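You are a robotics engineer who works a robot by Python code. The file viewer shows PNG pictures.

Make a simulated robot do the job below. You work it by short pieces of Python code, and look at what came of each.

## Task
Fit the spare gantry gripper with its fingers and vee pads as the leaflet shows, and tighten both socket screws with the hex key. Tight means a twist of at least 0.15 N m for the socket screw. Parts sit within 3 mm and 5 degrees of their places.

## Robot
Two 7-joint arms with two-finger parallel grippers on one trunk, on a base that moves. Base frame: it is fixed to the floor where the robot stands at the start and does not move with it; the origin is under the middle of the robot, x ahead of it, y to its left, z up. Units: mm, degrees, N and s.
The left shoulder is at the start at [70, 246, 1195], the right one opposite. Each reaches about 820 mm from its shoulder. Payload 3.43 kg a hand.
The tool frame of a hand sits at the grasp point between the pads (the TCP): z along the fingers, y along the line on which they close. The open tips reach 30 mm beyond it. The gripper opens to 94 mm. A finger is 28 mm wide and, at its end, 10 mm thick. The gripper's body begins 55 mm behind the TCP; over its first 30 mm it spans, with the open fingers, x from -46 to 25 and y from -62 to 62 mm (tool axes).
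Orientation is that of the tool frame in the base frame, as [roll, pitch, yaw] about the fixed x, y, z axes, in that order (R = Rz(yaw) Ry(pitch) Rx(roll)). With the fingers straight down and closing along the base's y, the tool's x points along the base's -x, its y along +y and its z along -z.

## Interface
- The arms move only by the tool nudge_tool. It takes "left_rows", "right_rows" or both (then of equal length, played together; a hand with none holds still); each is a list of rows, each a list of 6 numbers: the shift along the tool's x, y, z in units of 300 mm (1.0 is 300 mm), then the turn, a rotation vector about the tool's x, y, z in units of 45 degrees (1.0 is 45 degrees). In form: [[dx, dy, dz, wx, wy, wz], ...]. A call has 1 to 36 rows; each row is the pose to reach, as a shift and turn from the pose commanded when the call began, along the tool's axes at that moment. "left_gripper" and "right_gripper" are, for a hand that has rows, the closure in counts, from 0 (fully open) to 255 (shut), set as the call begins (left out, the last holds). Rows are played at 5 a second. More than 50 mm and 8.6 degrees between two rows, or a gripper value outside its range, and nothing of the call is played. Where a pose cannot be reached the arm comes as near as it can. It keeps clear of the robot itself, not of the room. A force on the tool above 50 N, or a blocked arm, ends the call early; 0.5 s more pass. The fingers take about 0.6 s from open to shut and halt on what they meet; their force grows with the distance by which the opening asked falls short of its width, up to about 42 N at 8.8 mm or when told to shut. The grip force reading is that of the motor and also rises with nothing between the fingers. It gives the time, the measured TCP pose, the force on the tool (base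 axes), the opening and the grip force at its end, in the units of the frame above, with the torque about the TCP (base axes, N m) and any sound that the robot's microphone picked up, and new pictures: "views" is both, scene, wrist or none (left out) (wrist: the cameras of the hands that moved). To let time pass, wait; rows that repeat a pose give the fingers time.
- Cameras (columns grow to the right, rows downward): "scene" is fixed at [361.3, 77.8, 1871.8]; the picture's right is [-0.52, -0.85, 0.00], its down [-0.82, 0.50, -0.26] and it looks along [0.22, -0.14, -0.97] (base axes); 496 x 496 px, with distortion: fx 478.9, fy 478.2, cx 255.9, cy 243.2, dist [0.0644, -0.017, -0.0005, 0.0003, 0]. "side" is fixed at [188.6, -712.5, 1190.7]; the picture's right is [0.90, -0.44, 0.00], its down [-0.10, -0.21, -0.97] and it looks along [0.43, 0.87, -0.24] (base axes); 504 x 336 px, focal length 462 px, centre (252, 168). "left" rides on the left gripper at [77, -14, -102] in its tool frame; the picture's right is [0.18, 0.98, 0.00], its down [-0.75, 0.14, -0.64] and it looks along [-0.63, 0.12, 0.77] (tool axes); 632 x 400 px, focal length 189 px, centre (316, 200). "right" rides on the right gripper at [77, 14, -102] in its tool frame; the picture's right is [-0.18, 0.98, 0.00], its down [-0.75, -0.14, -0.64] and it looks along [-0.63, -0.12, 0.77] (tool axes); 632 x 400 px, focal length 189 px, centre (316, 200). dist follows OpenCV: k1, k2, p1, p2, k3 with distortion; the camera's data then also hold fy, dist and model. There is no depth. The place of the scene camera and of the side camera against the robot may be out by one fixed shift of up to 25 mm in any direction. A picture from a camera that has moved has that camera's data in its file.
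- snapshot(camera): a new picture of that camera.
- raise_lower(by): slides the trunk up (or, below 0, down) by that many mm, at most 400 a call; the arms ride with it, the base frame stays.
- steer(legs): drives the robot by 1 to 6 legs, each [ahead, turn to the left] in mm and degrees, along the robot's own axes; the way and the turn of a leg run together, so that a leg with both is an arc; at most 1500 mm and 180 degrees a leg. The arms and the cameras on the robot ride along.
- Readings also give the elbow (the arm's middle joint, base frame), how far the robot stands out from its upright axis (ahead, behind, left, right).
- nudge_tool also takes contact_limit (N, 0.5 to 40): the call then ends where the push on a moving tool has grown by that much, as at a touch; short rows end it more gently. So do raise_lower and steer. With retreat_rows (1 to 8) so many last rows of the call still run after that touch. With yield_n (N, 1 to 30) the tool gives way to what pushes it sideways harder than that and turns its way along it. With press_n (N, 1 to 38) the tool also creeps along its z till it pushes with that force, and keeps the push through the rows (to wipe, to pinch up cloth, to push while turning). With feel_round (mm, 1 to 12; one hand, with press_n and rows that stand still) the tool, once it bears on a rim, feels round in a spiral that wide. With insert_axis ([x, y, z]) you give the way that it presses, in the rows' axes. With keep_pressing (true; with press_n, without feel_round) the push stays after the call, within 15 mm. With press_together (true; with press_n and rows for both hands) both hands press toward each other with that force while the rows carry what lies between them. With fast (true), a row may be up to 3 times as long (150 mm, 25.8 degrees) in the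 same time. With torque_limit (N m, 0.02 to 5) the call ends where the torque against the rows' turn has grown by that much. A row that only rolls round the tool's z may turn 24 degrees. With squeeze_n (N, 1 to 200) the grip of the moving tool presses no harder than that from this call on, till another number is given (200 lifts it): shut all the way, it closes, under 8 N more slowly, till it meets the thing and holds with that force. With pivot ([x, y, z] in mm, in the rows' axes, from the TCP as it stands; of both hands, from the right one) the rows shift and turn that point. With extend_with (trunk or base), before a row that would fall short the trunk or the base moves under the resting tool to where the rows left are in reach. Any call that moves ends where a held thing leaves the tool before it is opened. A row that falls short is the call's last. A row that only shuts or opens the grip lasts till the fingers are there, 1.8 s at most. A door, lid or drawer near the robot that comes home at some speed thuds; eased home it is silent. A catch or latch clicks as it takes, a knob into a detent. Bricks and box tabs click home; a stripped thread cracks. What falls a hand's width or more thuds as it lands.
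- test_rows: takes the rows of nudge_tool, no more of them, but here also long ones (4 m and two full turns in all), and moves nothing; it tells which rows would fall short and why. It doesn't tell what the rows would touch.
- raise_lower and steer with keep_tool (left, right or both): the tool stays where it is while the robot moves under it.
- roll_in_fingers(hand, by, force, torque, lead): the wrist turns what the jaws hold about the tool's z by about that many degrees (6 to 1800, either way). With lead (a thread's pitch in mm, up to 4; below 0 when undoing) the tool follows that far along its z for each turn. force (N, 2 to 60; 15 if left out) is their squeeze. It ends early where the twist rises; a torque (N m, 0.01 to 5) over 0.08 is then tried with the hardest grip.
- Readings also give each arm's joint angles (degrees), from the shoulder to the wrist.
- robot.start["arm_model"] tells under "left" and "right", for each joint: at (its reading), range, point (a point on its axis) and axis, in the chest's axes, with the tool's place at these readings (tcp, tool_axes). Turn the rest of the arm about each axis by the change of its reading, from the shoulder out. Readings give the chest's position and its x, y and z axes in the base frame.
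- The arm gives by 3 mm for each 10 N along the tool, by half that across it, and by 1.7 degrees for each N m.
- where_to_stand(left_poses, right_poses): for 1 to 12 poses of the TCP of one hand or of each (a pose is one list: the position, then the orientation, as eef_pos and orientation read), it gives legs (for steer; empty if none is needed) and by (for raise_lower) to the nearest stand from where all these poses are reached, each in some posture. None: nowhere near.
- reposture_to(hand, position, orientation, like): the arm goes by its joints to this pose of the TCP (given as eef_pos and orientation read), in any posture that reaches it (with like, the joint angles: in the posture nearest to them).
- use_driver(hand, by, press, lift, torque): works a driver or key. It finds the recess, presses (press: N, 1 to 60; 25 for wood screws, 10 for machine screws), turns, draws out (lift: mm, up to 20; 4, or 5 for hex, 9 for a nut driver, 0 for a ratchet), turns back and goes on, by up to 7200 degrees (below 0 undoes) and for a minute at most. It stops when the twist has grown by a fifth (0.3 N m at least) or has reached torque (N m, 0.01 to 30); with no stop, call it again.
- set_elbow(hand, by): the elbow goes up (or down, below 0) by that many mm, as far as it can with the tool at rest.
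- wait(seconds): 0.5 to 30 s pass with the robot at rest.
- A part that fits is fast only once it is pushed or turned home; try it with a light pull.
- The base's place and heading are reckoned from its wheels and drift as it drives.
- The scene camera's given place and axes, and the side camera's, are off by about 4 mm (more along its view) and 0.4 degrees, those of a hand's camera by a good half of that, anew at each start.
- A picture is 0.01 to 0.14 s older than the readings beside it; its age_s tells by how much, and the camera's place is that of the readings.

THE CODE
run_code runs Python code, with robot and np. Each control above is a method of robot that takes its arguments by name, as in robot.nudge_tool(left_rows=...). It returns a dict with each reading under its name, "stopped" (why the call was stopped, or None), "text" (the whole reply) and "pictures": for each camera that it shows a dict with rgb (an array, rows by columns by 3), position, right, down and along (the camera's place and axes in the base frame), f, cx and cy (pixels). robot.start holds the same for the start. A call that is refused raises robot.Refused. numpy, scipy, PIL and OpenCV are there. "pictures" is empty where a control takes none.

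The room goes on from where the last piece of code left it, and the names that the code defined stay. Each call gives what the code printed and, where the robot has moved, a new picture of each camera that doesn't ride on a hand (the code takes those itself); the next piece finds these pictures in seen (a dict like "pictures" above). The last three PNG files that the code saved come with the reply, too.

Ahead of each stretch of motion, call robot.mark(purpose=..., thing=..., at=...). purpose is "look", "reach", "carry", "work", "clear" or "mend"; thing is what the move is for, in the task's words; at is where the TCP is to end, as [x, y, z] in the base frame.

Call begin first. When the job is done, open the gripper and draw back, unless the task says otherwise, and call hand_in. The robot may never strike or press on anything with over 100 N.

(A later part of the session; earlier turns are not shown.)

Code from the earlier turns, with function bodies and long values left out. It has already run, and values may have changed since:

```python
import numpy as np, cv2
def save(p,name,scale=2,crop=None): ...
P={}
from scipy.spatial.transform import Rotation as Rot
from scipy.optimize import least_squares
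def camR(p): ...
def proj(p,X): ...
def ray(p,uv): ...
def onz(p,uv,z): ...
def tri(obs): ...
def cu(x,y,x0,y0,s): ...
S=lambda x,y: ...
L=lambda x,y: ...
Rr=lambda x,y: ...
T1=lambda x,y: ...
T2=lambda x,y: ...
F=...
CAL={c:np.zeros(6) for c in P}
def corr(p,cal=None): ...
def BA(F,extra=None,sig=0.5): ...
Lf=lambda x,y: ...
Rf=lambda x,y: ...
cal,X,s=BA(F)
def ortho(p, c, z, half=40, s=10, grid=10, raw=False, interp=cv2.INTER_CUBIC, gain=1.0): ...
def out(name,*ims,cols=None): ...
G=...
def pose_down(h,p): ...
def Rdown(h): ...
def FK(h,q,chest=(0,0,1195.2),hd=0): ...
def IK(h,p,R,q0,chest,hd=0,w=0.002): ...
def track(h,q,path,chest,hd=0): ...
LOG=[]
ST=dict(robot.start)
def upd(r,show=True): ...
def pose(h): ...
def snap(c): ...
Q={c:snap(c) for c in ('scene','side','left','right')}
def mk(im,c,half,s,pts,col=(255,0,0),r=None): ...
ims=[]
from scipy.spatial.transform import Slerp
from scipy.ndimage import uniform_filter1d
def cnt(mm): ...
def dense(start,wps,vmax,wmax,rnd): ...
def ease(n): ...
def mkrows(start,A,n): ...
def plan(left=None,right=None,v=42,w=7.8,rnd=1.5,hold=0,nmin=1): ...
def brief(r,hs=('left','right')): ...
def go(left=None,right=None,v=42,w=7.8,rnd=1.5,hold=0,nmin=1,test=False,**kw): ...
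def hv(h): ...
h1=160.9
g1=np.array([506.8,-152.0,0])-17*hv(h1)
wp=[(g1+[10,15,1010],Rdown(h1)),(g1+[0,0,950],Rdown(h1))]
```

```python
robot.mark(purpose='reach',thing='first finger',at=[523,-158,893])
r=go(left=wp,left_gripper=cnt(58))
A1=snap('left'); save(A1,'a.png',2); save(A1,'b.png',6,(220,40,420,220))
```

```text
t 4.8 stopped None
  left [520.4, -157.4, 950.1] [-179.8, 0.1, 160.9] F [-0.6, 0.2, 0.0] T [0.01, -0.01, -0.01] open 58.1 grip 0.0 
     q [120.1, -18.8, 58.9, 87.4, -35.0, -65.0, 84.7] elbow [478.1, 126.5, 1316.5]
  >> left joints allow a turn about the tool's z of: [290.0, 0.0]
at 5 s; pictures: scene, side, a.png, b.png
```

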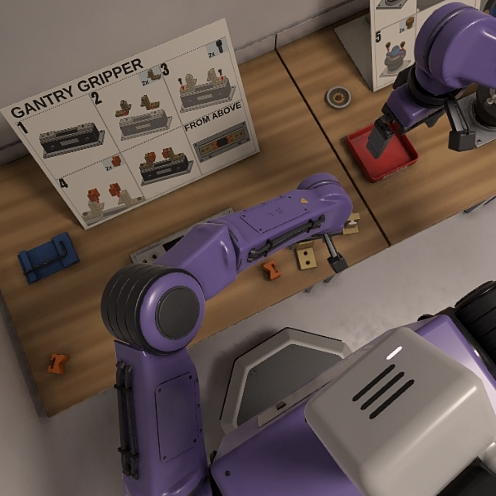

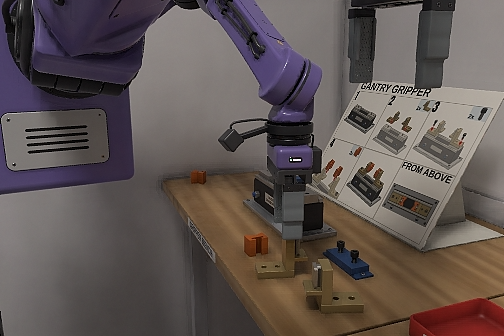

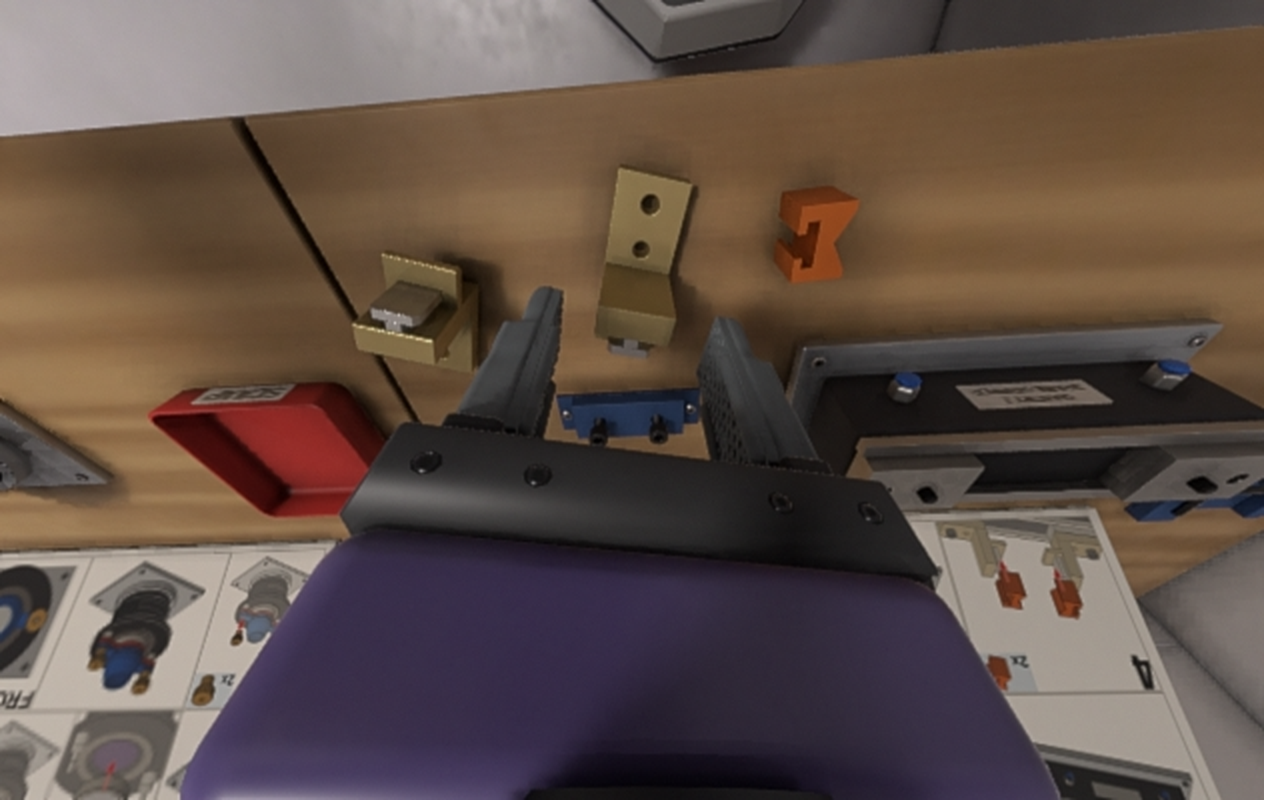

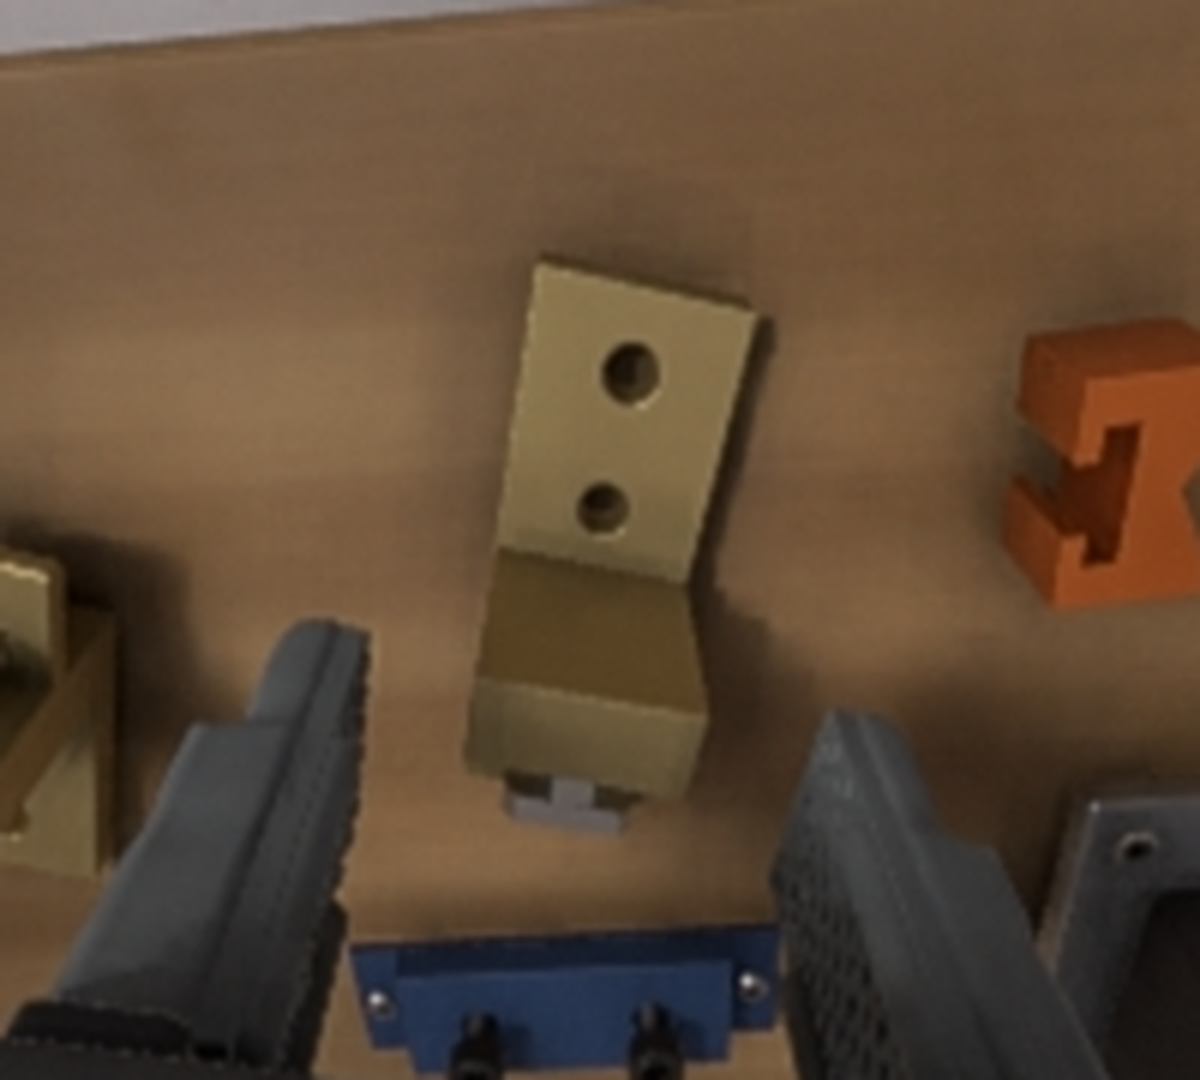

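```python
P['left']['old']=True;P['right']['old']=True
CAL['drift']=np.zeros(3)
def corr(p,cal=None):
    cal=cal or CAL
    c=cal[p['name']]; R=camR(p)
    q=dict(p)
    pos=np.array(p['position'],float)+R.T@c[:3]
    if p['name'] in('scene','side'): pos=pos+cal['shift']
    R2=Rot.from_rotvec(np.radians(c[3:])).as_matrix()@R
    if p.get('old'):
        Rz=Rot.from_euler('z',cal['drift'][2],degrees=True).as_matrix()
        pos=Rz@(pos-[170,0,0])+[170+cal['drift'][0],cal['drift'][1],0]; R2=R2@Rz.T
    q['position']=pos;q['right'],q['down'],q['along']=R2
    return q
def BA(F,extra=None,sig=0.4):
    names=list(F); cams=['scene','side','left','right']
    X0=np.array([tri([(corr(p),uv) for p,uv in F[k]])[0] for k in names])
    x0=np.concatenate([CAL[c] for c in cams]+[CAL['shift'],CAL['drift'],X0.ravel()])
    pics={}
    for i,k in enumerate(names):
        for p,uv in F[k]:
            e=pics.setdefault(id(p),[p,[],[]]); e[1].append(i); e[2].append(uv)
    def un(x):
        cal={c:x[6*i:6*i+6] for i,c in enumerate(cams)};cal['shift']=x[24:27];cal['drift']=x[27:30]
        return cal,x[30:].reshape(-1,3)
    def res(x):
        cal,X=un(x); r=[]
        for p,ii,uv in pics.values():
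            r+=list(((proj(corr(p,cal),X[ii])-np.array(uv))/sig).ravel())
        for c in cams:
            s=np.array([2.5,2.5,4,.3,.3,.3]) if c in('scene','side') else np.array([1.5,1.5,2,.2,.2,.2])
            r+=list(cal[c]/s)
        r+=list(cal['shift']/14)+list(cal['drift']/[3,2,.3])
        if extra: r+=list(extra(dict(zip(names,X))))
        return np.array(r)
    s=least_squares(res,x0,loss='soft_l1')
    cal,X=un(s.x)
    return cal,dict(zip(names,X)),s
def report(F,cal,X,keys=None):
    for k in keys or F: print(k,X[k],[(p['name'][0]+p['name'][1],(proj(corr(p,cal),X[k])[0]-uv).round(1).tolist()) for p,uv in F[k]])
F.update(G)
QL=lambda x,y:(Q['left'],cu(x,y,170,10,8)); QR=lambda x,y:(Q['right'],cu(x,y,315,5,8)); a1=lambda x,y:(A1,cu(x,y,220,40,6))
for k,o in {'holeR':[QL(835,475),QR(1353,913)],'pinR':[QL(929,510)],'pinL':[QL(1507,692)],'holeL':[QL(1586,713)],
 'bolt1':[QL(822,220),QR(1144,659),a1(1135,848)],'bolt2':[QL(1662,510)],'screwA':[QL(353,288),QR(710,898)],'screwB':[QL(167,229),QR(551,917)],'tabscrew':[QL(110,189),QR(433,895),a1(378,1004)],
 'f1_outer':[QR(815,184),a1(631,374)],'f1_inner':[QR(764,314),a1(602,509)],'f2_outer':[QR(191,666)],
 'f1c1':[QR(765,90),a1(537,263)],'f1c2':[QR(922,122),a1(758,313)],'f1tA':[QR(757,362),a1(474,679)],'f1tB':[QR(917,397),a1(708,714)],'f1tC':[QR(877,478),a1(688,797)],'f1tD':[QR(728,446),a1(464,767)],
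 'f2tA':[QR(203,443)],'f2tB':[QR(360,487)],'f2tC':[QR(334,566)],'f2tD':[QR(180,518)],'f2foot1':[QR(108,700)],'f2foot2':[QR(246,738)],'f2shelf1':[QR(218,314)],'f2shelf2':[QR(370,358)],
 'p1a':[QR(1195,142),a1(1088,380)],'p1b':[QR(1323,112)],'p1c':[QR(1260,340)],'p1d':[QR(1139,360),a1(1055,610)]}.items(): F[k]=F[k]+o
F['tab2']=[QL(495,312),QR(773,856),a1(752,988),T2(231,356)]
cal,X,s=BA(F); CAL.update(cal); print(cal); report(F,cal,X)
```

```text
{'scene': array([ 0.64,  0.5 ,  6.44,  0.27, -0.46,  0.05]), 'side': array([ 0.25, -1.29,  0.37,  0.23,  0.29, -0.35]), 'left': array([-1.33,  0.18, -0.23, -0.05,  0.12, -0.16]), 'right': array([ 2.24, -0.16, -0.04, -0.25, -0.  ,  0.02]), 'shift': array([ -0.89,  -7.17, -15.12]), 'drift': array([ 3.18, -0.32, -0.06])}
holeR [630.89 -37.21 928.34] [('si', [-0.0, -0.3]), ('le', [0.2, -0.0]), ('ri', [-0.3, -0.3]), ('le', [-0.0, 0.1]), ('ri', [-0.0, -0.1])]
pinR [632.91 -16.02 933.16] [('si', [-0.2, 0.1]), ('le', [0.1, 0.1]), ('ri', [-0.1, 0.2]), ('le', [-0.1, 0.0])]
holeL [646.02 141.45 929.34] [('si', [0.0, 0.0]), ('le', [0.0, -0.0]), ('ri', [0.1, -0.3]), ('sc', [0.1, -0.2]), ('le', [-0.0, 0.1])]
pinL [644.13 120.54 933.56] [('si', [0.0, 0.4]), ('le', [-0.0, 0.1]), ('ri', [0.2, 0.0]), ('sc', [0.1, -0.3]), ('le', [0.1, -0.1])]
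f1_outer [ 486.23 -144.98  861.33] [('si', [0.1, -0.2]), ('le', [0.3, 0.2]), ('ri', [-0.6, -0.4]), ('sc', [0.1, 0.0]), ('ri', [0.1, -0.2]), ('le', [-0.0, 0.1])]
f1_inner [ 505.77 -152.22  861.39] [('si', [-0.1, -0.0]), ('le', [0.2, 0.3]), ('ri', [-1.0, -0.4]), ('sc', [0.3, 0.1]), ('ri', [0.2, -0.0]), ('le', [-0.0, 0.1])]
f2_outer [ 547.87 -278.96  860.65] [('si', [0.1, -0.1]), ('le', [0.2, 0.1]), ('sc', [0.2, 0.2]), ('ri', [-0.1, -0.1])]
screwA [ 620.35 -156.21  879.87] [('si', [-0.1, 0.5]), ('le', [-0.1, 0.1]), ('sc', [-0.0, -0.0]), ('le', [-0.1, -0.1]), ('ri', [1.0, 0.4])]
screwB [ 617.14 -196.09  880.27] [('si', [-0.1, 0.2]), ('le', [0.6, 0.0]), ('sc', [0.2, -0.1]), ('le', [-0.3, -0.1]), ('ri', [0.6, 0.3])]
plate_nearR [579.53 -62.42 857.52] [('le', [-0.1, 0.1]), ('ri', [0.0, -0.1])]
plate_nearL [598.91 174.22 859.05] [('si', [-0.2, -0.1]), ('le', [0.1, 0.1]), ('ri', [-0.2, 0.1])]
tabscrew [ 614.13 -220.75  853.78] [('si', [-0.4, 0.2]), ('le', [-0.1, 0.5]), ('sc', [0.1, -0.4]), ('le', [-0.2, 0.0]), ('ri', [0.1, -0.0]), ('le', [0.2, -0.0])]
seam [ 426.58 -317.84  851.43] [('le', [0.2, -0.2]), ('ri', [-0.0, 0.8]), ('sc', [0.1, 0.1])]
leafL [794.94 221.73 856.32] [('ri', [0.1, -0.2]), ('sc', [0.0, -0.2])]
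keytip [769.92 367.68 869.34] [('ri', [-0.1, 0.2]), ('sc', [0.0, 0.2])]
keyshort [794.99 275.33 865.67] [('ri', [-0.0, 0.1]), ('sc', [-0.0, 0.1])]
bolt1 [589.44 -54.01 860.47] [('le', [0.5, 0.4]), ('ri', [0.2, -0.1]), ('le', [-0.4, -0.1]), ('ri', [0.4, 0.3]), ('le', [-0.3, -0.2])]
bolt2 [607.53 164.51 860.89] [('le', [-0.2, 0.3]), ('ri', [-0.2, -0.1]), ('si', [0.1, -0.1]), ('le', [0.6, -0.2])]
f1c1 [ 469.86 -156.62  859.17] [('le', [-0.2, 0.0]), ('si', [-0.4, 0.0]), ('sc', [-0.0, -0.5]), ('ri', [-0.4, -0.2]), ('le', [0.3, 0.1])]
f1c2 [ 481.06 -124.79  859.76] [('le', [-0.4, 0.6]), ('sc', [0.2, 0.2]), ('ri', [-0.2, -0.3]), ('si', [-0.0, -0.1]), ('ri', [-0.0, 0.2]), ('le', [0.2, -0.1])]
f1tA [ 509.53 -171.43  909.76] [('le', [0.5, -0.1]), ('sc', [-0.3, 0.5]), ('si', [0.1, -0.4]), ('ri', [-0.1, 0.3]), ('le', [-0.3, -0.1])]
f1tB [ 520.31 -139.97  909.01] [('le', [0.2, 0.4]), ('sc', [0.3, 0.2]), ('si', [0.0, 0.1]), ('ri', [0.1, -0.2]), ('le', [-0.1, 0.1])]
f1tC [ 532.97 -143.94  909.51] [('le', [-0.3, -0.4]), ('sc', [-0.2, 0.2]), ('si', [0.4, 0.1]), ('ri', [1.1, 0.2]), ('le', [-0.1, -0.1])]
f1tD [ 522.06 -175.33  910.16] [('le', [-0.1, -0.3]), ('sc', [-0.5, -0.1]), ('si', [0.3, -0.4]), ('ri', [0.0, 0.4]), ('le', [-0.1, -0.7])]
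f2tA [ 502.29 -276.86  909.34] [('le', [0.2, -0.4]), ('sc', [-0.3, -0.4]), ('si', [-0.4, -0.1]), ('ri', [-0.5, 0.3])]
f2tB [ 514.53 -246.94  909.67] [('le', [0.5, 0.6]), ('sc', [0.7, 0.3]), ('si', [0.0, -0.2]), ('ri', [-0.5, -0.1])]
f2tC [ 526.86 -252.04  910.02] [('le', [-0.1, 0.5]), ('sc', [-0.1, 0.0]), ('si', [-0.1, 0.1]), ('ri', [-0.1, -0.2])]
f2tD [ 513.45 -281.76  909.75] [('le', [-0.1, -0.4]), ('sc', [-0.6, -0.2]), ('si', [-0.0, 0.0]), ('ri', [0.1, 0.1])]
f2foot1 [ 551.89 -299.08  859.74] [('le', [-0.0, -0.8]), ('sc', [-0.1, 0.0]), ('si', [0.2, -0.0]), ('ri', [0.2, 0.1])]
f2foot2 [ 565.08 -267.48  859.02] [('le', [-0.1, 0.3]), ('sc', [-0.4, 0.7]), ('si', [0.3, -0.1]), ('ri', [-0.3, -0.7])]
f2shelf1 [ 483.82 -267.68  879.93] [('le', [0.1, -0.5]), ('sc', [0.1, -0.6]), ('si', [0.3, 0.0]), ('ri', [0.3, -0.1])]
f2shelf2 [ 496.62 -237.58  879.1 ] [('le', [-0.6, 0.2]), ('sc', [-0.2, -0.6]), ('si', [-0.3, 0.3]), ('ri', [0.3, -0.1])]
p1a [493.1  -81.26 877.98] [('le', [0.2, -0.5]), ('sc', [0.1, 0.3]), ('si', [0.2, -0.2]), ('ri', [-0.4, -0.0]), ('le', [0.1, 0.1])]
p1b [493.34 -58.13 878.36] [('le', [-0.4, 0.1]), ('sc', [-0.1, 0.0]), ('si', [-0.3, 0.1]), ('ri', [0.1, 0.0])]
p1c [527.49 -58.89 877.94] [('le', [0.1, -0.3]), ('sc', [-0.3, 0.1]), ('si', [0.1, -0.3]), ('ri', [-0.3, -0.0])]
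p1d [526.06 -83.01 880.65] [('le', [-0.1, -0.2]), ('sc', [0.0, 0.0]), ('si', [-0.0, 0.7]), ('ri', [0.3, -0.1]), ('le', [-0.0, 0.4])]
tab2 [ 621.36 -132.87  854.56] [('le', [-0.0, 0.1]), ('ri', [0.3, 0.4]), ('le', [-0.0, -0.2]), ('sc', [0.3, 0.1])]
at 5 s; pictures: none, as the robot has not moved
```

```python
h1=160.0
g1=np.array([505.8,-152.2,0])-17*hv(h1)
r=go(left=[(g1+[0,0,896],Rdown(h1))],v=25)
A2=snap('left')
def grip(h,mm=None,n=1,**kw):
    r=upd(robot.nudge_tool(**{h+'_rows':[[0]*6]*n,h+'_gripper':255 if mm is None else cnt(mm)},**kw),False); brief(r,[h]); return r
r=grip('left')
A3=snap('left'); save(A2,'a.png',6,(220,40,420,240)); save(A3,'b.png',6,(220,40,420,240))
```

```text
t 6.1 stopped None
  left [522.4, -158.0, 897.6] [-179.9, 0.1, 160.2] F [-0.1, -0.3, 0.2] T [0.0, 0.01, -0.03] open 58.1 grip 0.1 
     q [106.8, -18.1, 59.1, 84.1, -48.5, -67.3, 89.8] elbow [501.5, 132.3, 1259.8]
  >> left joints allow a turn about the tool's z of: [280.0, -30.0]
t 7.1 stopped None
  left [522.4, -157.7, 897.4] [-179.9, 0.2, 160.0] F [0.5, 0.5, 0.7] T [-0.02, 0.01, 0.0] open 33.1 grip 41.8 
     q [106.8, -18.1, 59.0, 84.1, -48.4, -67.3, 89.4] elbow [499.7, 130.1, 1259.6]
  >> left joints allow a turn about the tool's z of: [280.0, -30.0]
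at 7 s; pictures: scene, side, a.png, b.png
```

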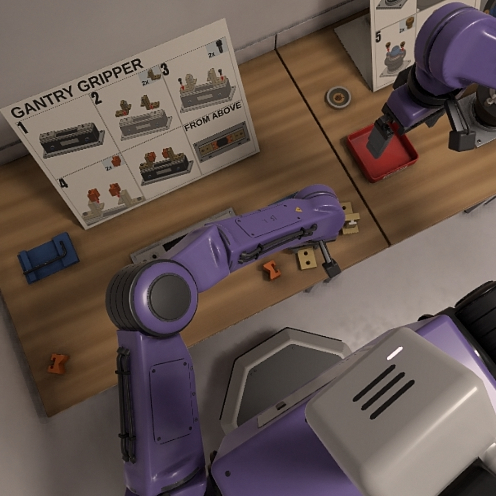

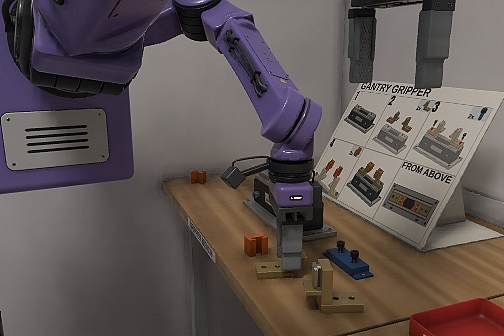

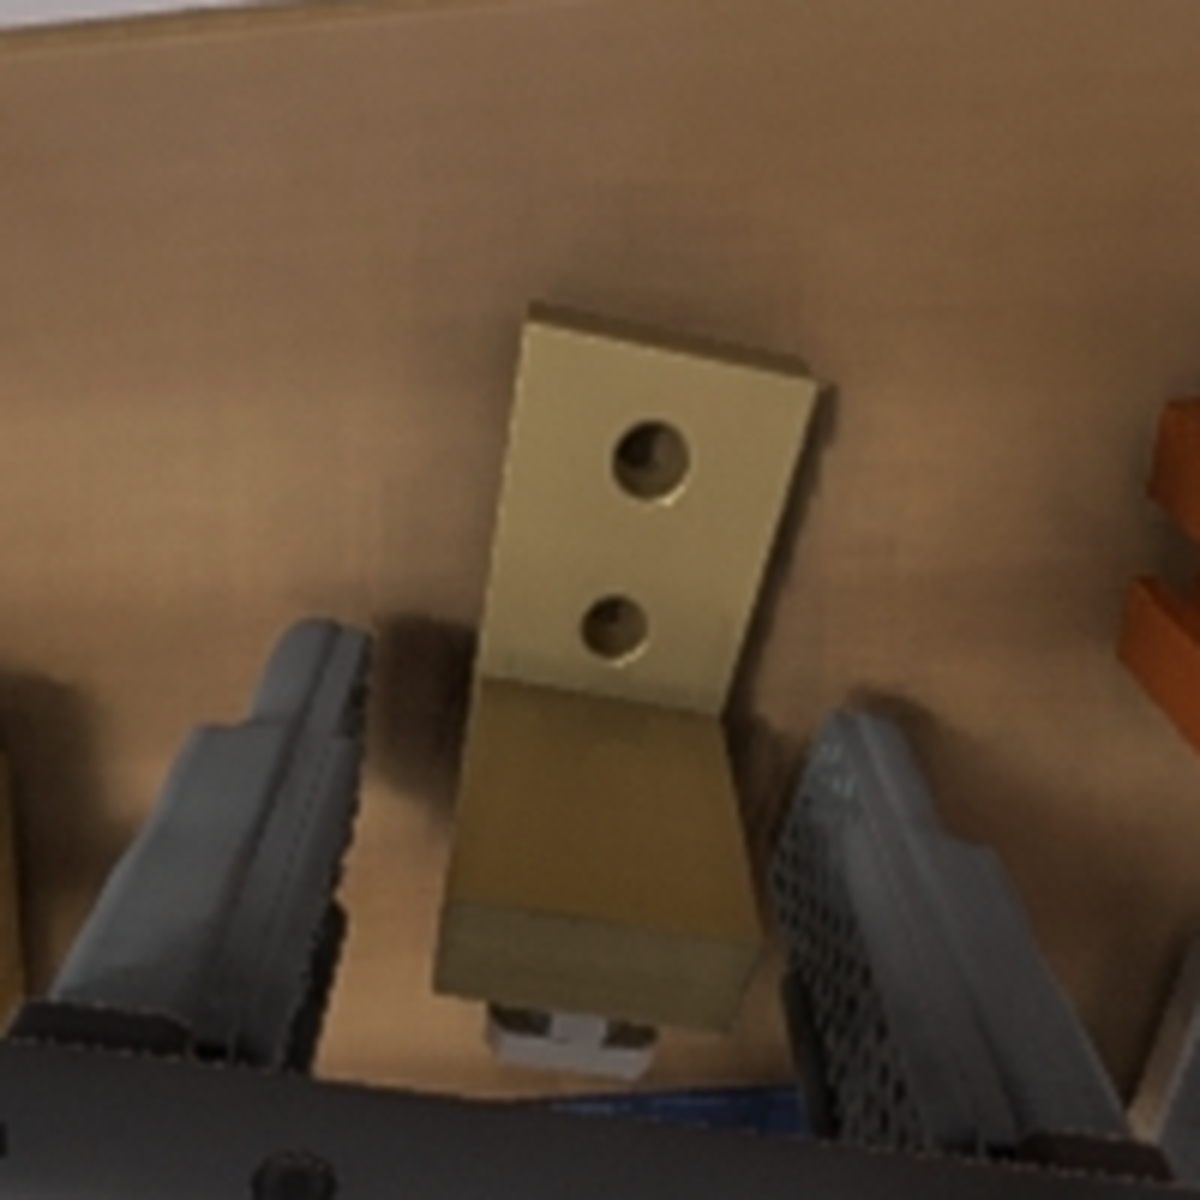

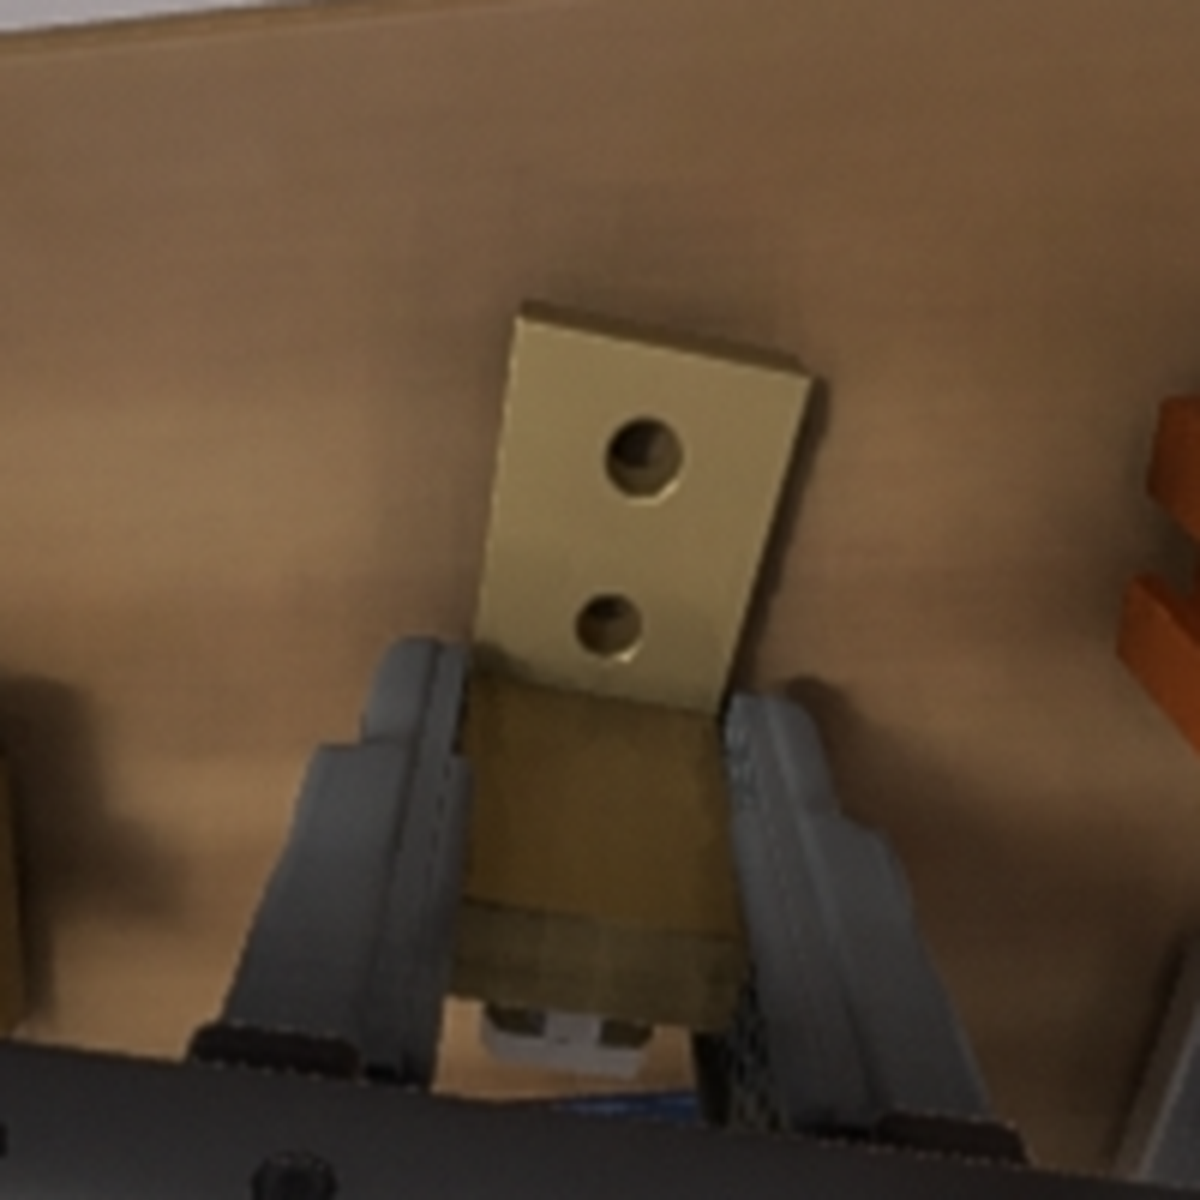

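```python
a2=lambda x,y:(A2,cu(x,y,220,40,6))
for k,o in {'f1_outer':[a2(651,461)],'f1_inner':[a2(615,628)],'f1c1':[a2(526,320)],'f1c2':[a2(819,381)],'f1tA':[a2(443,897)],'f1tB':[a2(763,940)],'f1tC':[a2(733,1032)],'f1tD':[a2(433,992)]}.items(): F[k]=F[k]+o
F['f1root1']=[a2(481,678),a1(497,547)];F['f1root2']=[a2(723,717),a1(688,583)]
F['f1b1']=[a2(530,300),a1(542,254)]
def extra(X): return [(X['f1_outer'][2]-X['f1_inner'][2])/.2,(X['f1_outer'][2]-X['f2_outer'][2])/.3,(X['holeL'][2]-X['holeR'][2])/.3,(X['f1root1'][2]-X['f1_inner'][2])/.3,(X['f1root2'][2]-X['f1_inner'][2])/.3]
cal,X,s=BA(F,extra); CAL.update(cal); print(cal); report(F,cal,X,[k for k in F if k.startswith(('f1','hole','pin','f2_'))])
u=X['f1_outer']-X['f1_inner'];u[2]=0;print(np.linalg.norm(u));u/=np.linalg.norm(u);v=np.cross([0,0,1],u)
print(np.degrees(np.arctan2(u[1],u[0])))
for k in F:
    if k.startswith('f1'): d=X[k]-X['f1_inner'];print(k,np.array([d@u,d@v,d[2]]))
zf=X['f1_inner'][2]
for nm,(x,y) in {'outer':(644,458),'inner':(609,626),'c1':(519,316),'c2':(813,378)}.items():
    Y=onz(corr(A3),cu(x,y,220,40,6),zf); print(nm,Y,A3['tcp'][1].T@(Y-A3['tcp'][0]))
out('a.png',ortho(A3,X['f1_inner']+10*u,zf,30,20,grid=5))
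```

```text
{'scene': array([ 0.3 ,  0.56,  5.35,  0.23, -0.49,  0.05]), 'side': array([ 0.32, -1.09, -0.49,  0.28,  0.26, -0.24]), 'left': array([-3.44,  1.44,  0.91, -0.26,  0.13, -0.13]), 'right': array([ 0.44,  0.2 ,  0.81, -0.22,  0.08,  0.09]), 'shift': array([ -0.73,  -8.91, -15.69]), 'drift': array([ 3.08,  0.09, -0.09])}
holeR [631.59 -39.54 927.32] [('si', [0.0, -0.5]), ('le', [0.0, -0.0]), ('ri', [-0.4, -0.2]), ('le', [-0.0, 0.1]), ('ri', [0.1, -0.0])]
pinR [633.69 -18.21 931.84] [('si', [-0.2, 0.0]), ('le', [0.1, 0.0]), ('ri', [-0.1, 0.2]), ('le', [-0.0, -0.0])]
holeL [646.99 139.74 927.37] [('si', [0.1, 0.1]), ('le', [0.0, -0.1]), ('ri', [0.1, -0.4]), ('sc', [0.1, -0.2]), ('le', [0.0, 0.2])]
pinL [645.   118.65 931.95] [('si', [0.1, 0.3]), ('le', [-0.0, 0.1]), ('ri', [0.3, -0.0]), ('sc', [0.1, -0.3]), ('le', [0.1, -0.1])]
f1_outer [ 486.75 -147.47  859.7 ] [('si', [0.0, -0.0]), ('le', [0.3, 0.2]), ('ri', [-0.7, -0.5]), ('sc', [0.1, 0.0]), ('ri', [-0.0, -0.2]), ('le', [-0.3, -0.4]), ('le', [0.2, 0.6])]
f1_inner [ 506.41 -154.61  859.7 ] [('si', [-0.1, 0.1]), ('le', [0.3, 0.4]), ('ri', [-1.1, -0.5]), ('sc', [0.3, 0.1]), ('ri', [0.2, 0.0]), ('le', [-0.1, -0.4]), ('le', [0.1, 0.5])]
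f2_outer [ 548.45 -281.67  859.67] [('si', [0.1, -0.1]), ('le', [0.1, 0.1]), ('sc', [0.2, 0.1]), ('ri', [-0.1, -0.1])]
f1c1 [ 470.29 -159.26  857.74] [('le', [-0.2, 0.0]), ('si', [-0.5, 0.1]), ('sc', [0.1, -0.5]), ('ri', [-0.5, -0.3]), ('le', [-0.1, -0.3]), ('le', [0.4, 0.5])]
f1c2 [ 481.5  -127.3   858.21] [('le', [-0.4, 0.5]), ('sc', [0.3, 0.2]), ('ri', [-0.4, -0.4]), ('si', [-0.1, 0.0]), ('ri', [-0.1, 0.1]), ('le', [-0.2, -0.6]), ('le', [0.6, 0.4])]
f1tA [ 510.26 -173.73  908.23] [('le', [0.7, -0.1]), ('sc', [-0.4, 0.5]), ('si', [0.1, -0.3]), ('ri', [-0.1, 0.4]), ('le', [-0.2, -0.9]), ('le', [-0.1, 0.2])]
f1tB [ 521.14 -142.31  907.82] [('le', [0.2, 0.5]), ('sc', [0.2, 0.1]), ('si', [0.1, -0.0]), ('ri', [0.1, 0.0]), ('le', [-0.2, -0.4]), ('le', [0.0, 0.1])]
f1tC [ 533.73 -146.3   907.99] [('le', [-0.2, -0.5]), ('sc', [-0.2, 0.2]), ('si', [0.5, 0.2]), ('ri', [1.0, 0.3]), ('le', [-0.2, -0.8]), ('le', [0.1, 0.3])]
f1tD [ 522.47 -177.71  908.34] [('le', [0.1, -0.5]), ('sc', [-0.6, 0.1]), ('si', [0.2, -0.1]), ('ri', [-0.1, 0.2]), ('le', [-0.1, -1.9]), ('le', [0.0, 0.3])]
f1root1 [ 510.16 -173.15  859.69] [('le', [0.0, 0.1]), ('le', [-0.0, -0.2])]
f1root2 [ 521.12 -141.71  859.68] [('le', [0.2, 0.3]), ('le', [-0.2, -0.3])]
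f1b1 [ 474.77 -161.06  816.62] [('le', [0.4, 0.0]), ('le', [-0.7, -0.1])]
20.9096674994616
160.0391731828275
f1_outer [20.91 -0.   -0.  ]
f1_inner [0. 0. 0.]
f1c1 [32.36 16.7  -1.97]
f1c2 [ 32.74 -17.17  -1.5 ]
f1tA [-10.15  16.66  48.52]
f1tB [ -9.64 -16.59  48.11]
f1tC [-22.84 -17.13  48.29]
f1tD [-22.99  16.23  48.63]
f1root1 [-9.86 16.14 -0.01]
f1root2 [ -9.42 -17.15  -0.02]
f1b1 [ 27.54  16.86 -43.08]
outer [ 486.88 -148.39  859.7 ] [36.69 -3.34 37.57]
inner [ 506.69 -155.5   859.7 ] [15.65 -3.24 37.65]
c1 [ 469.94 -160.03  859.7 ] [ 48.63 -20.07  37.56]
c2 [ 481.49 -128.45  859.7 ] [48.58 13.56 37.5 ]
at 7 s; pictures: a.png
```

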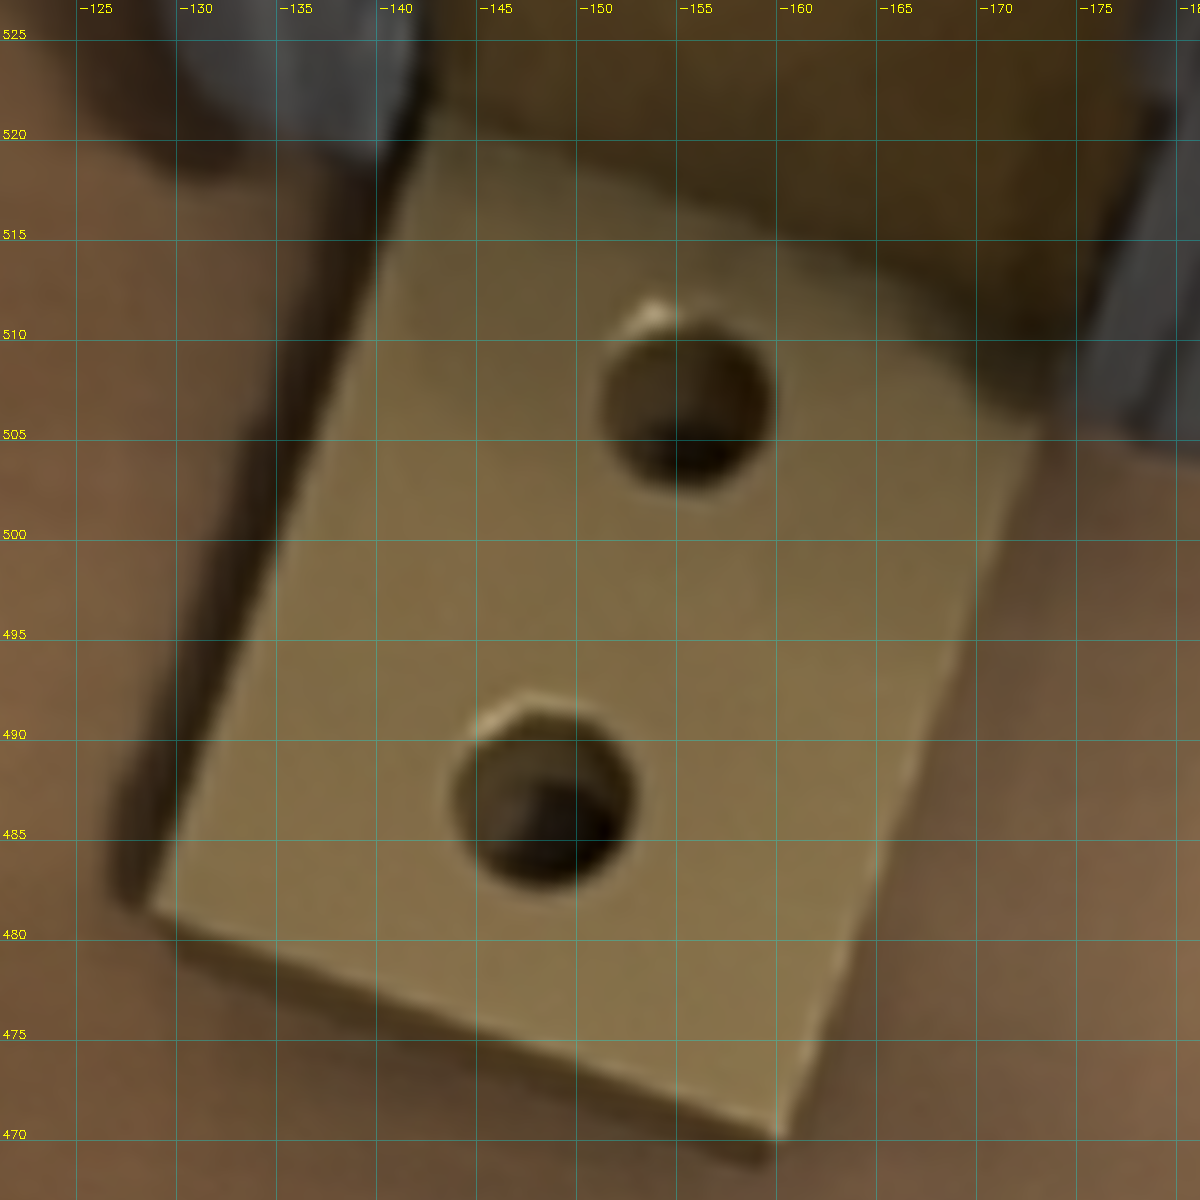

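```python
for nm,p in [('Ql',Q['left']),('Qr',Q['right']),('A1',A1),('A2',A2),('A3',A3)]:
    t,R=p['tcp']; print(nm,p['position'],R.T@(p['position']-t),np.round(R.T@camR(p).T*1000).T.tolist())
for i in range(3):
    r=robot.snapshot(camera='left'); print(r['text'][:300] if i==0 else '',r['pictures']['left']['position'],r['pictures']['left']['along']*1000, r.keys() if i==0 else '')
print(LOG[-1]); print(LOG[-2]);print(LOG[-3])
```

```text
Ql [ 582.1   29.7 1329.4] [  77.03  -13.19 -102.49] [[186.0, 983.0, 2.0], [-753.0, 144.0, -642.0], [-631.0, 118.0, 767.0]]
Qr [ 474.9 -311.8 1275.8] [  77.6    12.44 -100.54] [[-184.0, 983.0, 2.0], [-753.0, -140.0, -643.0], [-632.0, -119.0, 766.0]]
A1 [ 442.8 -145.  1053. ] [  77.21  -14.03 -102.99] [[183.0, 983.0, -1.0], [-754.0, 139.0, -642.0], [-631.0, 118.0, 767.0]]
A2 [ 444.4 -145.7  999. ] [  77.38  -15.03 -101.51] [[187.0, 982.0, 1.0], [-753.0, 144.0, -642.0], [-631.0, 119.0, 766.0]]
A3 [ 445.1 -145.9 1000. ] [  76.32  -15.53 -102.84] [[186.0, 983.0, -2.0], [-754.0, 141.0, -641.0], [-630.0, 120.0, 768.0]]
taken [ 445.1 -145.9 1000. ] [ 634.8 -104.6 -765.6] dict_keys(['stopped', 'text', 'taken', 'pictures'])
 [ 445.1 -145.9 1000. ] [ 634.8 -104.6 -765.6] 
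 [ 445.1 -145.9 1000. ] [ 634.8 -104.6 -765.6] 
time: 7.1
left_eef_pos: [522.4, -157.7, 897.4]
left_orientation: [-179.9, 0.2, 160.0]
left_wrist_force: [0.5, 0.5, 0.7]
left_mean force: [0.04, -0.06, 0.47]
left_torque: [-0.02, 0.01, 0.0]
left_opening: 33.1
left_grip_force: 41.8
left_joint angles: [106.8, -18.1, 59.0, 84.1, -48.4, -67.3, 89.4]
left_elbow: [499.7, 130.1, 1259.6]
right_eef_pos: [550.0, -324.0, 1174.8]
right_orientation: [179.9, 0.0, 179.9]
right_wrist_force: [0.2, 0.6, -0.3]
right_mean force: [0.06, -0.09, 0.01]
right_torque: [-0.01, 0.03, 0.0]
right_opening: 94.2
right_grip_force: 0.0
right_joint angles: [169.6, 71.1, 34.1, 120.4, -19.3, -123.1, 82.7]
right_elbow: [280.9, -519.7, 1300.4]
left joints allow a turn about the tool's z of: [280.0, -30.0]
trunk travel left (down, up): [-775.0, 65.0]
robot x, y, heading: [167.4, -3.5, -0.0]
stands out: [433.0, 272.0, 315.0, 592.0]
chest position: [168.7, -0.7, 1194.9]
chest axes: [[1.0, -0.0027, -0.0001], [0.0027, 1.0, 0.0002], [0.0001, -0.0002, 1.0]]
time: 6.1
left_eef_pos: [522.4, -158.0, 897.6]
left_orientation: [-179.9, 0.1, 160.2]
left_wrist_force: [-0.1, -0.3, 0.2]
left_torque: [0.0, 0.01, -0.03]
left_opening: 58.1
left_grip_force: 0.1
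left_joint angles: [106.8, -18.1, 59.1, 84.1, -48.5, -67.3, 89.8]
left_elbow: [501.5, 132.3, 1259.8]
right_eef_pos: [550.0, -324.2, 1174.7]
right_orientation: [179.8, 0.0, 179.9]
right_wrist_force: [0.8, -0.3, -1.0]
right_torque: [-0.02, -0.05, 0.01]
right_opening: 94.2
right_grip_force: 0.0
right_joint angles: [169.6, 71.1, 34.1, 120.4, -19.3, -123.1, 82.7]
right_elbow: [280.9, -519.7, 1300.4]
left joints allow a turn about the tool's z of: [280.0, -30.0]
trunk travel left (down, up): [-775.0, 65.0]
robot x, y, heading: [167.4, -3.5, -0.0]
stands out: [433.0, 272.0, 314.0, 592.0]
chest position: [168.7, -0.9, 1194.9]
chest axes: [[1.0, -0.0027, -0.0001], [0.0027, 1.0, 0.0004], [0.0001, -0.0004, 1.0]]
time: 4.8
left_eef_pos: [520.4, -157.4, 950.1]
left_orientation: [-179.8, 0.1, 160.9]
left_wrist_force: [-0.6, 0.2, 0.0]
left_torque: [0.01, -0.01, -0.01]
left_opening: 58.1
left_grip_force: 0.0
left_joint angles: [120.1, -18.8, 58.9, 87.4, -35.0, -65.0, 84.7]
left_elbow: [478.1, 126.5, 1316.5]
right_eef_pos: [550.1, -323.8, 1174.8]
right_orientation: [179.8, 0.0, 179.9]
right_wrist_force: [-0.3, -0.9, 0.5]
right_torque: [-0.01, -0.02, 0.0]
right_opening: 94.2
right_grip_force: 0.1
right_joint angles: [169.6, 71.1, 34.2, 120.4, -19.2, -123.1, 82.7]
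right_elbow: [280.9, -519.7, 1300.4]
left joints allow a turn about the tool's z of: [290.0, 0.0]
trunk travel left (down, up): [-775.0, 65.0]
robot x, y, heading: [167.4, -3.5, -0.0]
stands out: [433.0, 272.0, 315.0, 591.0]
chest position: [168.9, -0.6, 1194.6]
chest axes: [[1.0, -0.0027, -0.0002], [0.0027, 1.0, 0.0001], [0.0002, -0.0001, 1.0]]
at 7 s; pictures: none, as the robot has not moved
```

```python
def nominal(h):
    s=1 if h=='left' else -1
    Rm=np.array([[.185*s,.983,0],[-.753,.142*s,-.642],[-.631,.119*s,.767]]); u_,_,vt=np.linalg.svd(Rm)
    return np.array([77.,-14*s,-102]),u_@vt
def retcp(p):
    t,R=p['tcp']; m,Rm=nominal(p['name'])
    p['position']=t+R@m; p['right'],p['down'],p['along']=Rm@R.T; p.setdefault('nu',np.zeros(6)); return p
for h in('left','right'):
    P[h]['tcp']=(np.array(robot.start[h+'_eef_pos']),Rot.from_euler('xyz',robot.start[h+'_orientation'],degrees=True).as_matrix())
    Q[h]['loose']=3
for p in (P['left'],P['right'],Q['left'],Q['right'],A1,A2,A3): retcp(p)
def snap(c,n=3):
    ps=[robot.snapshot(camera=c)['pictures'][c] for i in range(n)]
    p=ps[-1]; p['name']=c; p['rgb']=np.round(np.mean([q['rgb'] for q in ps],0)).astype(np.uint8)
    if c in('left','right'): p['tcp']=pose(c); retcp(p)
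    return p
def corr(p,cal=None,nu=None):
    cal=cal or CAL
    c=cal[p['name']]+(nu if nu is not None else p.get('nu',0)); R=camR(p)
    q=dict(p)
    pos=np.array(p['position'],float)+R.T@c[:3]
    if p['name'] in('scene','side'): pos=pos+cal['shift']
    R2=Rot.from_rotvec(np.radians(c[3:])).as_matrix()@R
    if p.get('old'):
        Rz=Rot.from_euler('z',cal['drift'][2],degrees=True).as_matrix()
        pos=Rz@(pos-[170,0,0])+[170+cal['drift'][0],cal['drift'][1],0]; R2=R2@Rz.T
    q['position']=pos;q['right'],q['down'],q['along']=R2
    return q
CENT=[] # (picture, uv, point whose z gives the plane, offset): lies in the jaws' middle plane
def BA(F,extra=None,sig=0.35):
    names=list(F); cams=['scene','side','left','right']
    X0=np.array([tri([(corr(p),uv) for p,uv in F[k]])[0] for k in names])
    pics={}
    for i,k in enumerate(names):
        for p,uv in F[k]:
            e=pics.setdefault(id(p),[p,[],[]]); e[1].append(i); e[2].append(uv)
    hp=[e[0] for e in pics.values() if 'tcp' in e[0]]; ix={id(p):i for i,p in enumerate(hp)}
    x0=np.concatenate([CAL[c] for c in cams]+[CAL['shift'],CAL['drift']]+[p['nu'] for p in hp]+[X0.ravel()])
    n0=30+6*len(hp)
    def un(x):
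        cal={c:x[6*i:6*i+6] for i,c in enumerate(cams)};cal['shift']=x[24:27];cal['drift']=x[27:30]
        return cal,x[30:n0].reshape(-1,6),x[n0:].reshape(-1,3)
    def res(x):
        cal,nu,X=un(x); r=[]
        for p,ii,uv in pics.values():
            r.append(((proj(corr(p,cal,nu[ix[id(p)]] if id(p) in ix else None),X[ii])-np.array(uv))/sig).ravel())
        for c in cams:
            s=np.array([2.5,2.5,4,.3,.3,.3]) if c in('scene','side') else np.array([1.5,1.5,2,.2,.2,.2])
            r.append(cal[c]/s)
        for p,n in zip(hp,nu): r.append(n/np.array([.2,.2,.2,.06,.06,.06])/p.get('loose',1))
        r+=[cal['shift']/14,cal['drift']/[3,2,.3]]
        Xd=dict(zip(names,X))
        for p,uv,k,dz in CENT:
            Y=onz(corr(p,cal,np.zeros(6)),uv,(Xd[k][2] if k else 0)+dz); r.append([p['tcp'][1][:,1]@(Y-p['tcp'][0])/.2])
        if extra: r.append(extra(Xd))
        return np.concatenate(r)
    s=least_squares(res,x0,loss='soft_l1',max_nfev=30)
    cal,nu,X=un(s.x)
    for p,n in zip(hp,nu): p['nu']=n
    CAL.update(cal)
    return cal,dict(zip(names,X)),s
del F['f1b1']
CENT+=[(A3,cu(644,458,220,40,6),'f1_inner',0),(A3,cu(609,626,220,40,6),'f1_inner',0)]
cal,X,s=BA(F,extra); print(cal); report(F,cal,X,[k for k in F if k.startswith(('f1','hole','pin','f2_'))])
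zf=X['f1_inner'][2]
for nm,(x,y) in {'outer':(644,458),'inner':(609,626),'c1':(519,316),'c2':(813,378)}.items():
    Y=onz(corr(A3),cu(x,y,220,40,6),zf); print(nm,Y,A3['tcp'][1].T@(Y-A3['tcp'][0]))
```

```text
{'scene': array([ 0.26,  0.65,  5.9 ,  0.25, -0.48,  0.09]), 'side': array([ 0.36, -1.19, -0.52,  0.27,  0.3 , -0.24]), 'left': array([-0.97,  0.8 , -0.57, -0.03,  0.23, -0.17]), 'right': array([ 1.1 , -1.03,  0.03,  0.04, -0.09,  0.09]), 'shift': array([ -0.68,  -6.49, -14.71]), 'drift': array([ 1.5 , -0.39,  0.01])}
holeR [631.19 -36.87 928.86] [('si', [-0.0, -0.6]), ('le', [0.0, -0.0]), ('ri', [-0.0, -0.1]), ('le', [0.0, 0.1]), ('ri', [-0.1, -0.1])]
pinR [633.34 -15.71 933.03] [('si', [-0.1, 0.1]), ('le', [-0.0, -0.1]), ('ri', [0.0, 0.2]), ('le', [-0.1, 0.0])]
holeL [646.51 142.41 928.9 ] [('si', [0.0, 0.0]), ('le', [-0.0, -0.2]), ('ri', [0.0, -0.3]), ('sc', [0.0, -0.2]), ('le', [0.1, 0.2])]
pinL [644.56 121.35 933.35] [('si', [0.0, 0.3]), ('le', [-0.1, -0.0]), ('ri', [0.2, 0.1]), ('sc', [0.1, -0.3]), ('le', [0.2, -0.0])]
f1_outer [ 486.66 -144.6   860.8 ] [('si', [0.1, -0.0]), ('le', [0.2, 0.1]), ('ri', [-0.0, -0.2]), ('sc', [0.1, 0.0]), ('ri', [-0.1, -0.2]), ('le', [0.0, -0.1]), ('le', [-0.0, 0.2])]
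f1_inner [ 506.28 -151.74  860.83] [('si', [-0.1, 0.1]), ('le', [0.2, 0.3]), ('ri', [-0.4, -0.2]), ('sc', [0.3, 0.1]), ('ri', [0.2, -0.0]), ('le', [0.1, 0.0]), ('le', [-0.1, 0.1])]
f2_outer [ 548.5  -278.66  860.72] [('si', [0.1, -0.2]), ('le', [0.1, 0.2]), ('sc', [0.2, 0.1]), ('ri', [-0.1, -0.2])]
f1c1 [ 470.24 -156.34  858.81] [('le', [-0.3, -0.0]), ('si', [-0.4, 0.1]), ('sc', [0.0, -0.5]), ('ri', [-0.5, -0.3]), ('le', [0.2, -0.1]), ('le', [0.1, 0.2])]
f1c2 [ 481.49 -124.57  859.34] [('le', [-0.5, 0.5]), ('sc', [0.3, 0.2]), ('ri', [0.3, 0.0]), ('si', [0.0, 0.0]), ('ri', [-0.3, 0.2]), ('le', [0.1, -0.2]), ('le', [0.1, -0.0])]
f1tA [ 510.06 -170.81  909.53] [('le', [0.6, -0.0]), ('sc', [-0.4, 0.5]), ('si', [0.1, -0.5]), ('ri', [-0.0, 0.3]), ('le', [-0.1, -0.1]), ('le', [-0.2, -0.0])]
f1tB [ 520.84 -139.47  909.16] [('le', [0.1, 0.5]), ('sc', [0.3, 0.2]), ('si', [0.1, -0.1]), ('ri', [0.1, -0.1]), ('le', [0.0, 0.4]), ('le', [-0.1, -0.3])]
f1tC [ 533.42 -143.48  909.44] [('le', [-0.3, -0.4]), ('sc', [-0.2, 0.2]), ('si', [0.4, 0.0]), ('ri', [1.0, 0.2]), ('le', [-0.0, 0.0]), ('le', [-0.0, -0.1])]
f1tD [ 522.38 -174.84  909.6 ] [('le', [0.0, -0.4]), ('sc', [-0.5, 0.0]), ('si', [0.2, -0.2]), ('ri', [-0.1, 0.3]), ('le', [-0.0, -1.1]), ('le', [-0.0, 0.2])]
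f1root1 [ 510.06 -170.27  860.85] [('le', [-0.1, -0.2]), ('le', [0.1, 0.2])]
f1root2 [ 521.07 -138.89  860.84] [('le', [0.0, -0.1]), ('le', [-0.0, 0.2])]
outer [ 486.13 -144.6   860.83] [38.69 -0.03 36.43]
inner [ 505.83 -151.7   860.83] [17.75  0.03 36.51]
c1 [ 469.29 -156.12  860.83] [ 50.58 -16.62  36.42]
c2 [ 480.8  -124.81  860.83] [50.47 16.75 36.36]
at 7 s; pictures: none, as the robot has not moved
```

```python
hb=85.1
pL=X['pinL']*[1,1,0]
h2=337.2; g2=X['f2_outer']*[1,1,0]-38*hv(h2)
wl=[(np.array([524,-155,960.]),Rdown(160)),(np.array([545,-120,1010.]),Rdown(148)),(pL-(17.75+40)*hv(hb)+[0,0,1000],Rdown(hb))]
wr=[(np.array([535,-310,1090.]),Rdown(265)),(g2+[0,0,955],Rdown(h2))]
go(left=wl,right=wr,test=True)
robot.mark(purpose='carry',thing='first finger',at=[643,104,976])
r=go(left=wl,right=wr,w=8.3,right_gripper=cnt(58))
A4=snap('left');B1=snap('right'); save(A4,'a.png',6,(220,0,420,200)); save(B1,'b.png',2)
```

```text
23 every row is in reach
t 11.7 stopped None
  left [640.6, 63.2, 1000.1] [-179.8, -0.2, 85.3] F [0.8, -0.1, -1.9] T [-0.02, -0.02, 0.01] open 33.1 grip 41.8 
     q [102.9, 29.5, 75.1, 101.8, -51.6, -95.6, 4.3] elbow [502.4, 364.0, 1248.9]
  right [513.0, -265.9, 954.8] [-179.9, -0.1, -22.6] F [0.1, -0.1, 0.0] T [0.04, -0.07, -0.03] open 58.0 grip 0.1 
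     q [121.4, 78.6, 47.4, 138.6, -67.4, -92.8, -71.5] elbow [314.7, -526.1, 1217.9]
  >> left joints allow a turn about the tool's z of: [210.0, -230.0]
  >> right joints allow a turn about the tool's z of: [360.0, -100.0]
at 12 s; pictures: scene, side, a.png, b.png
```

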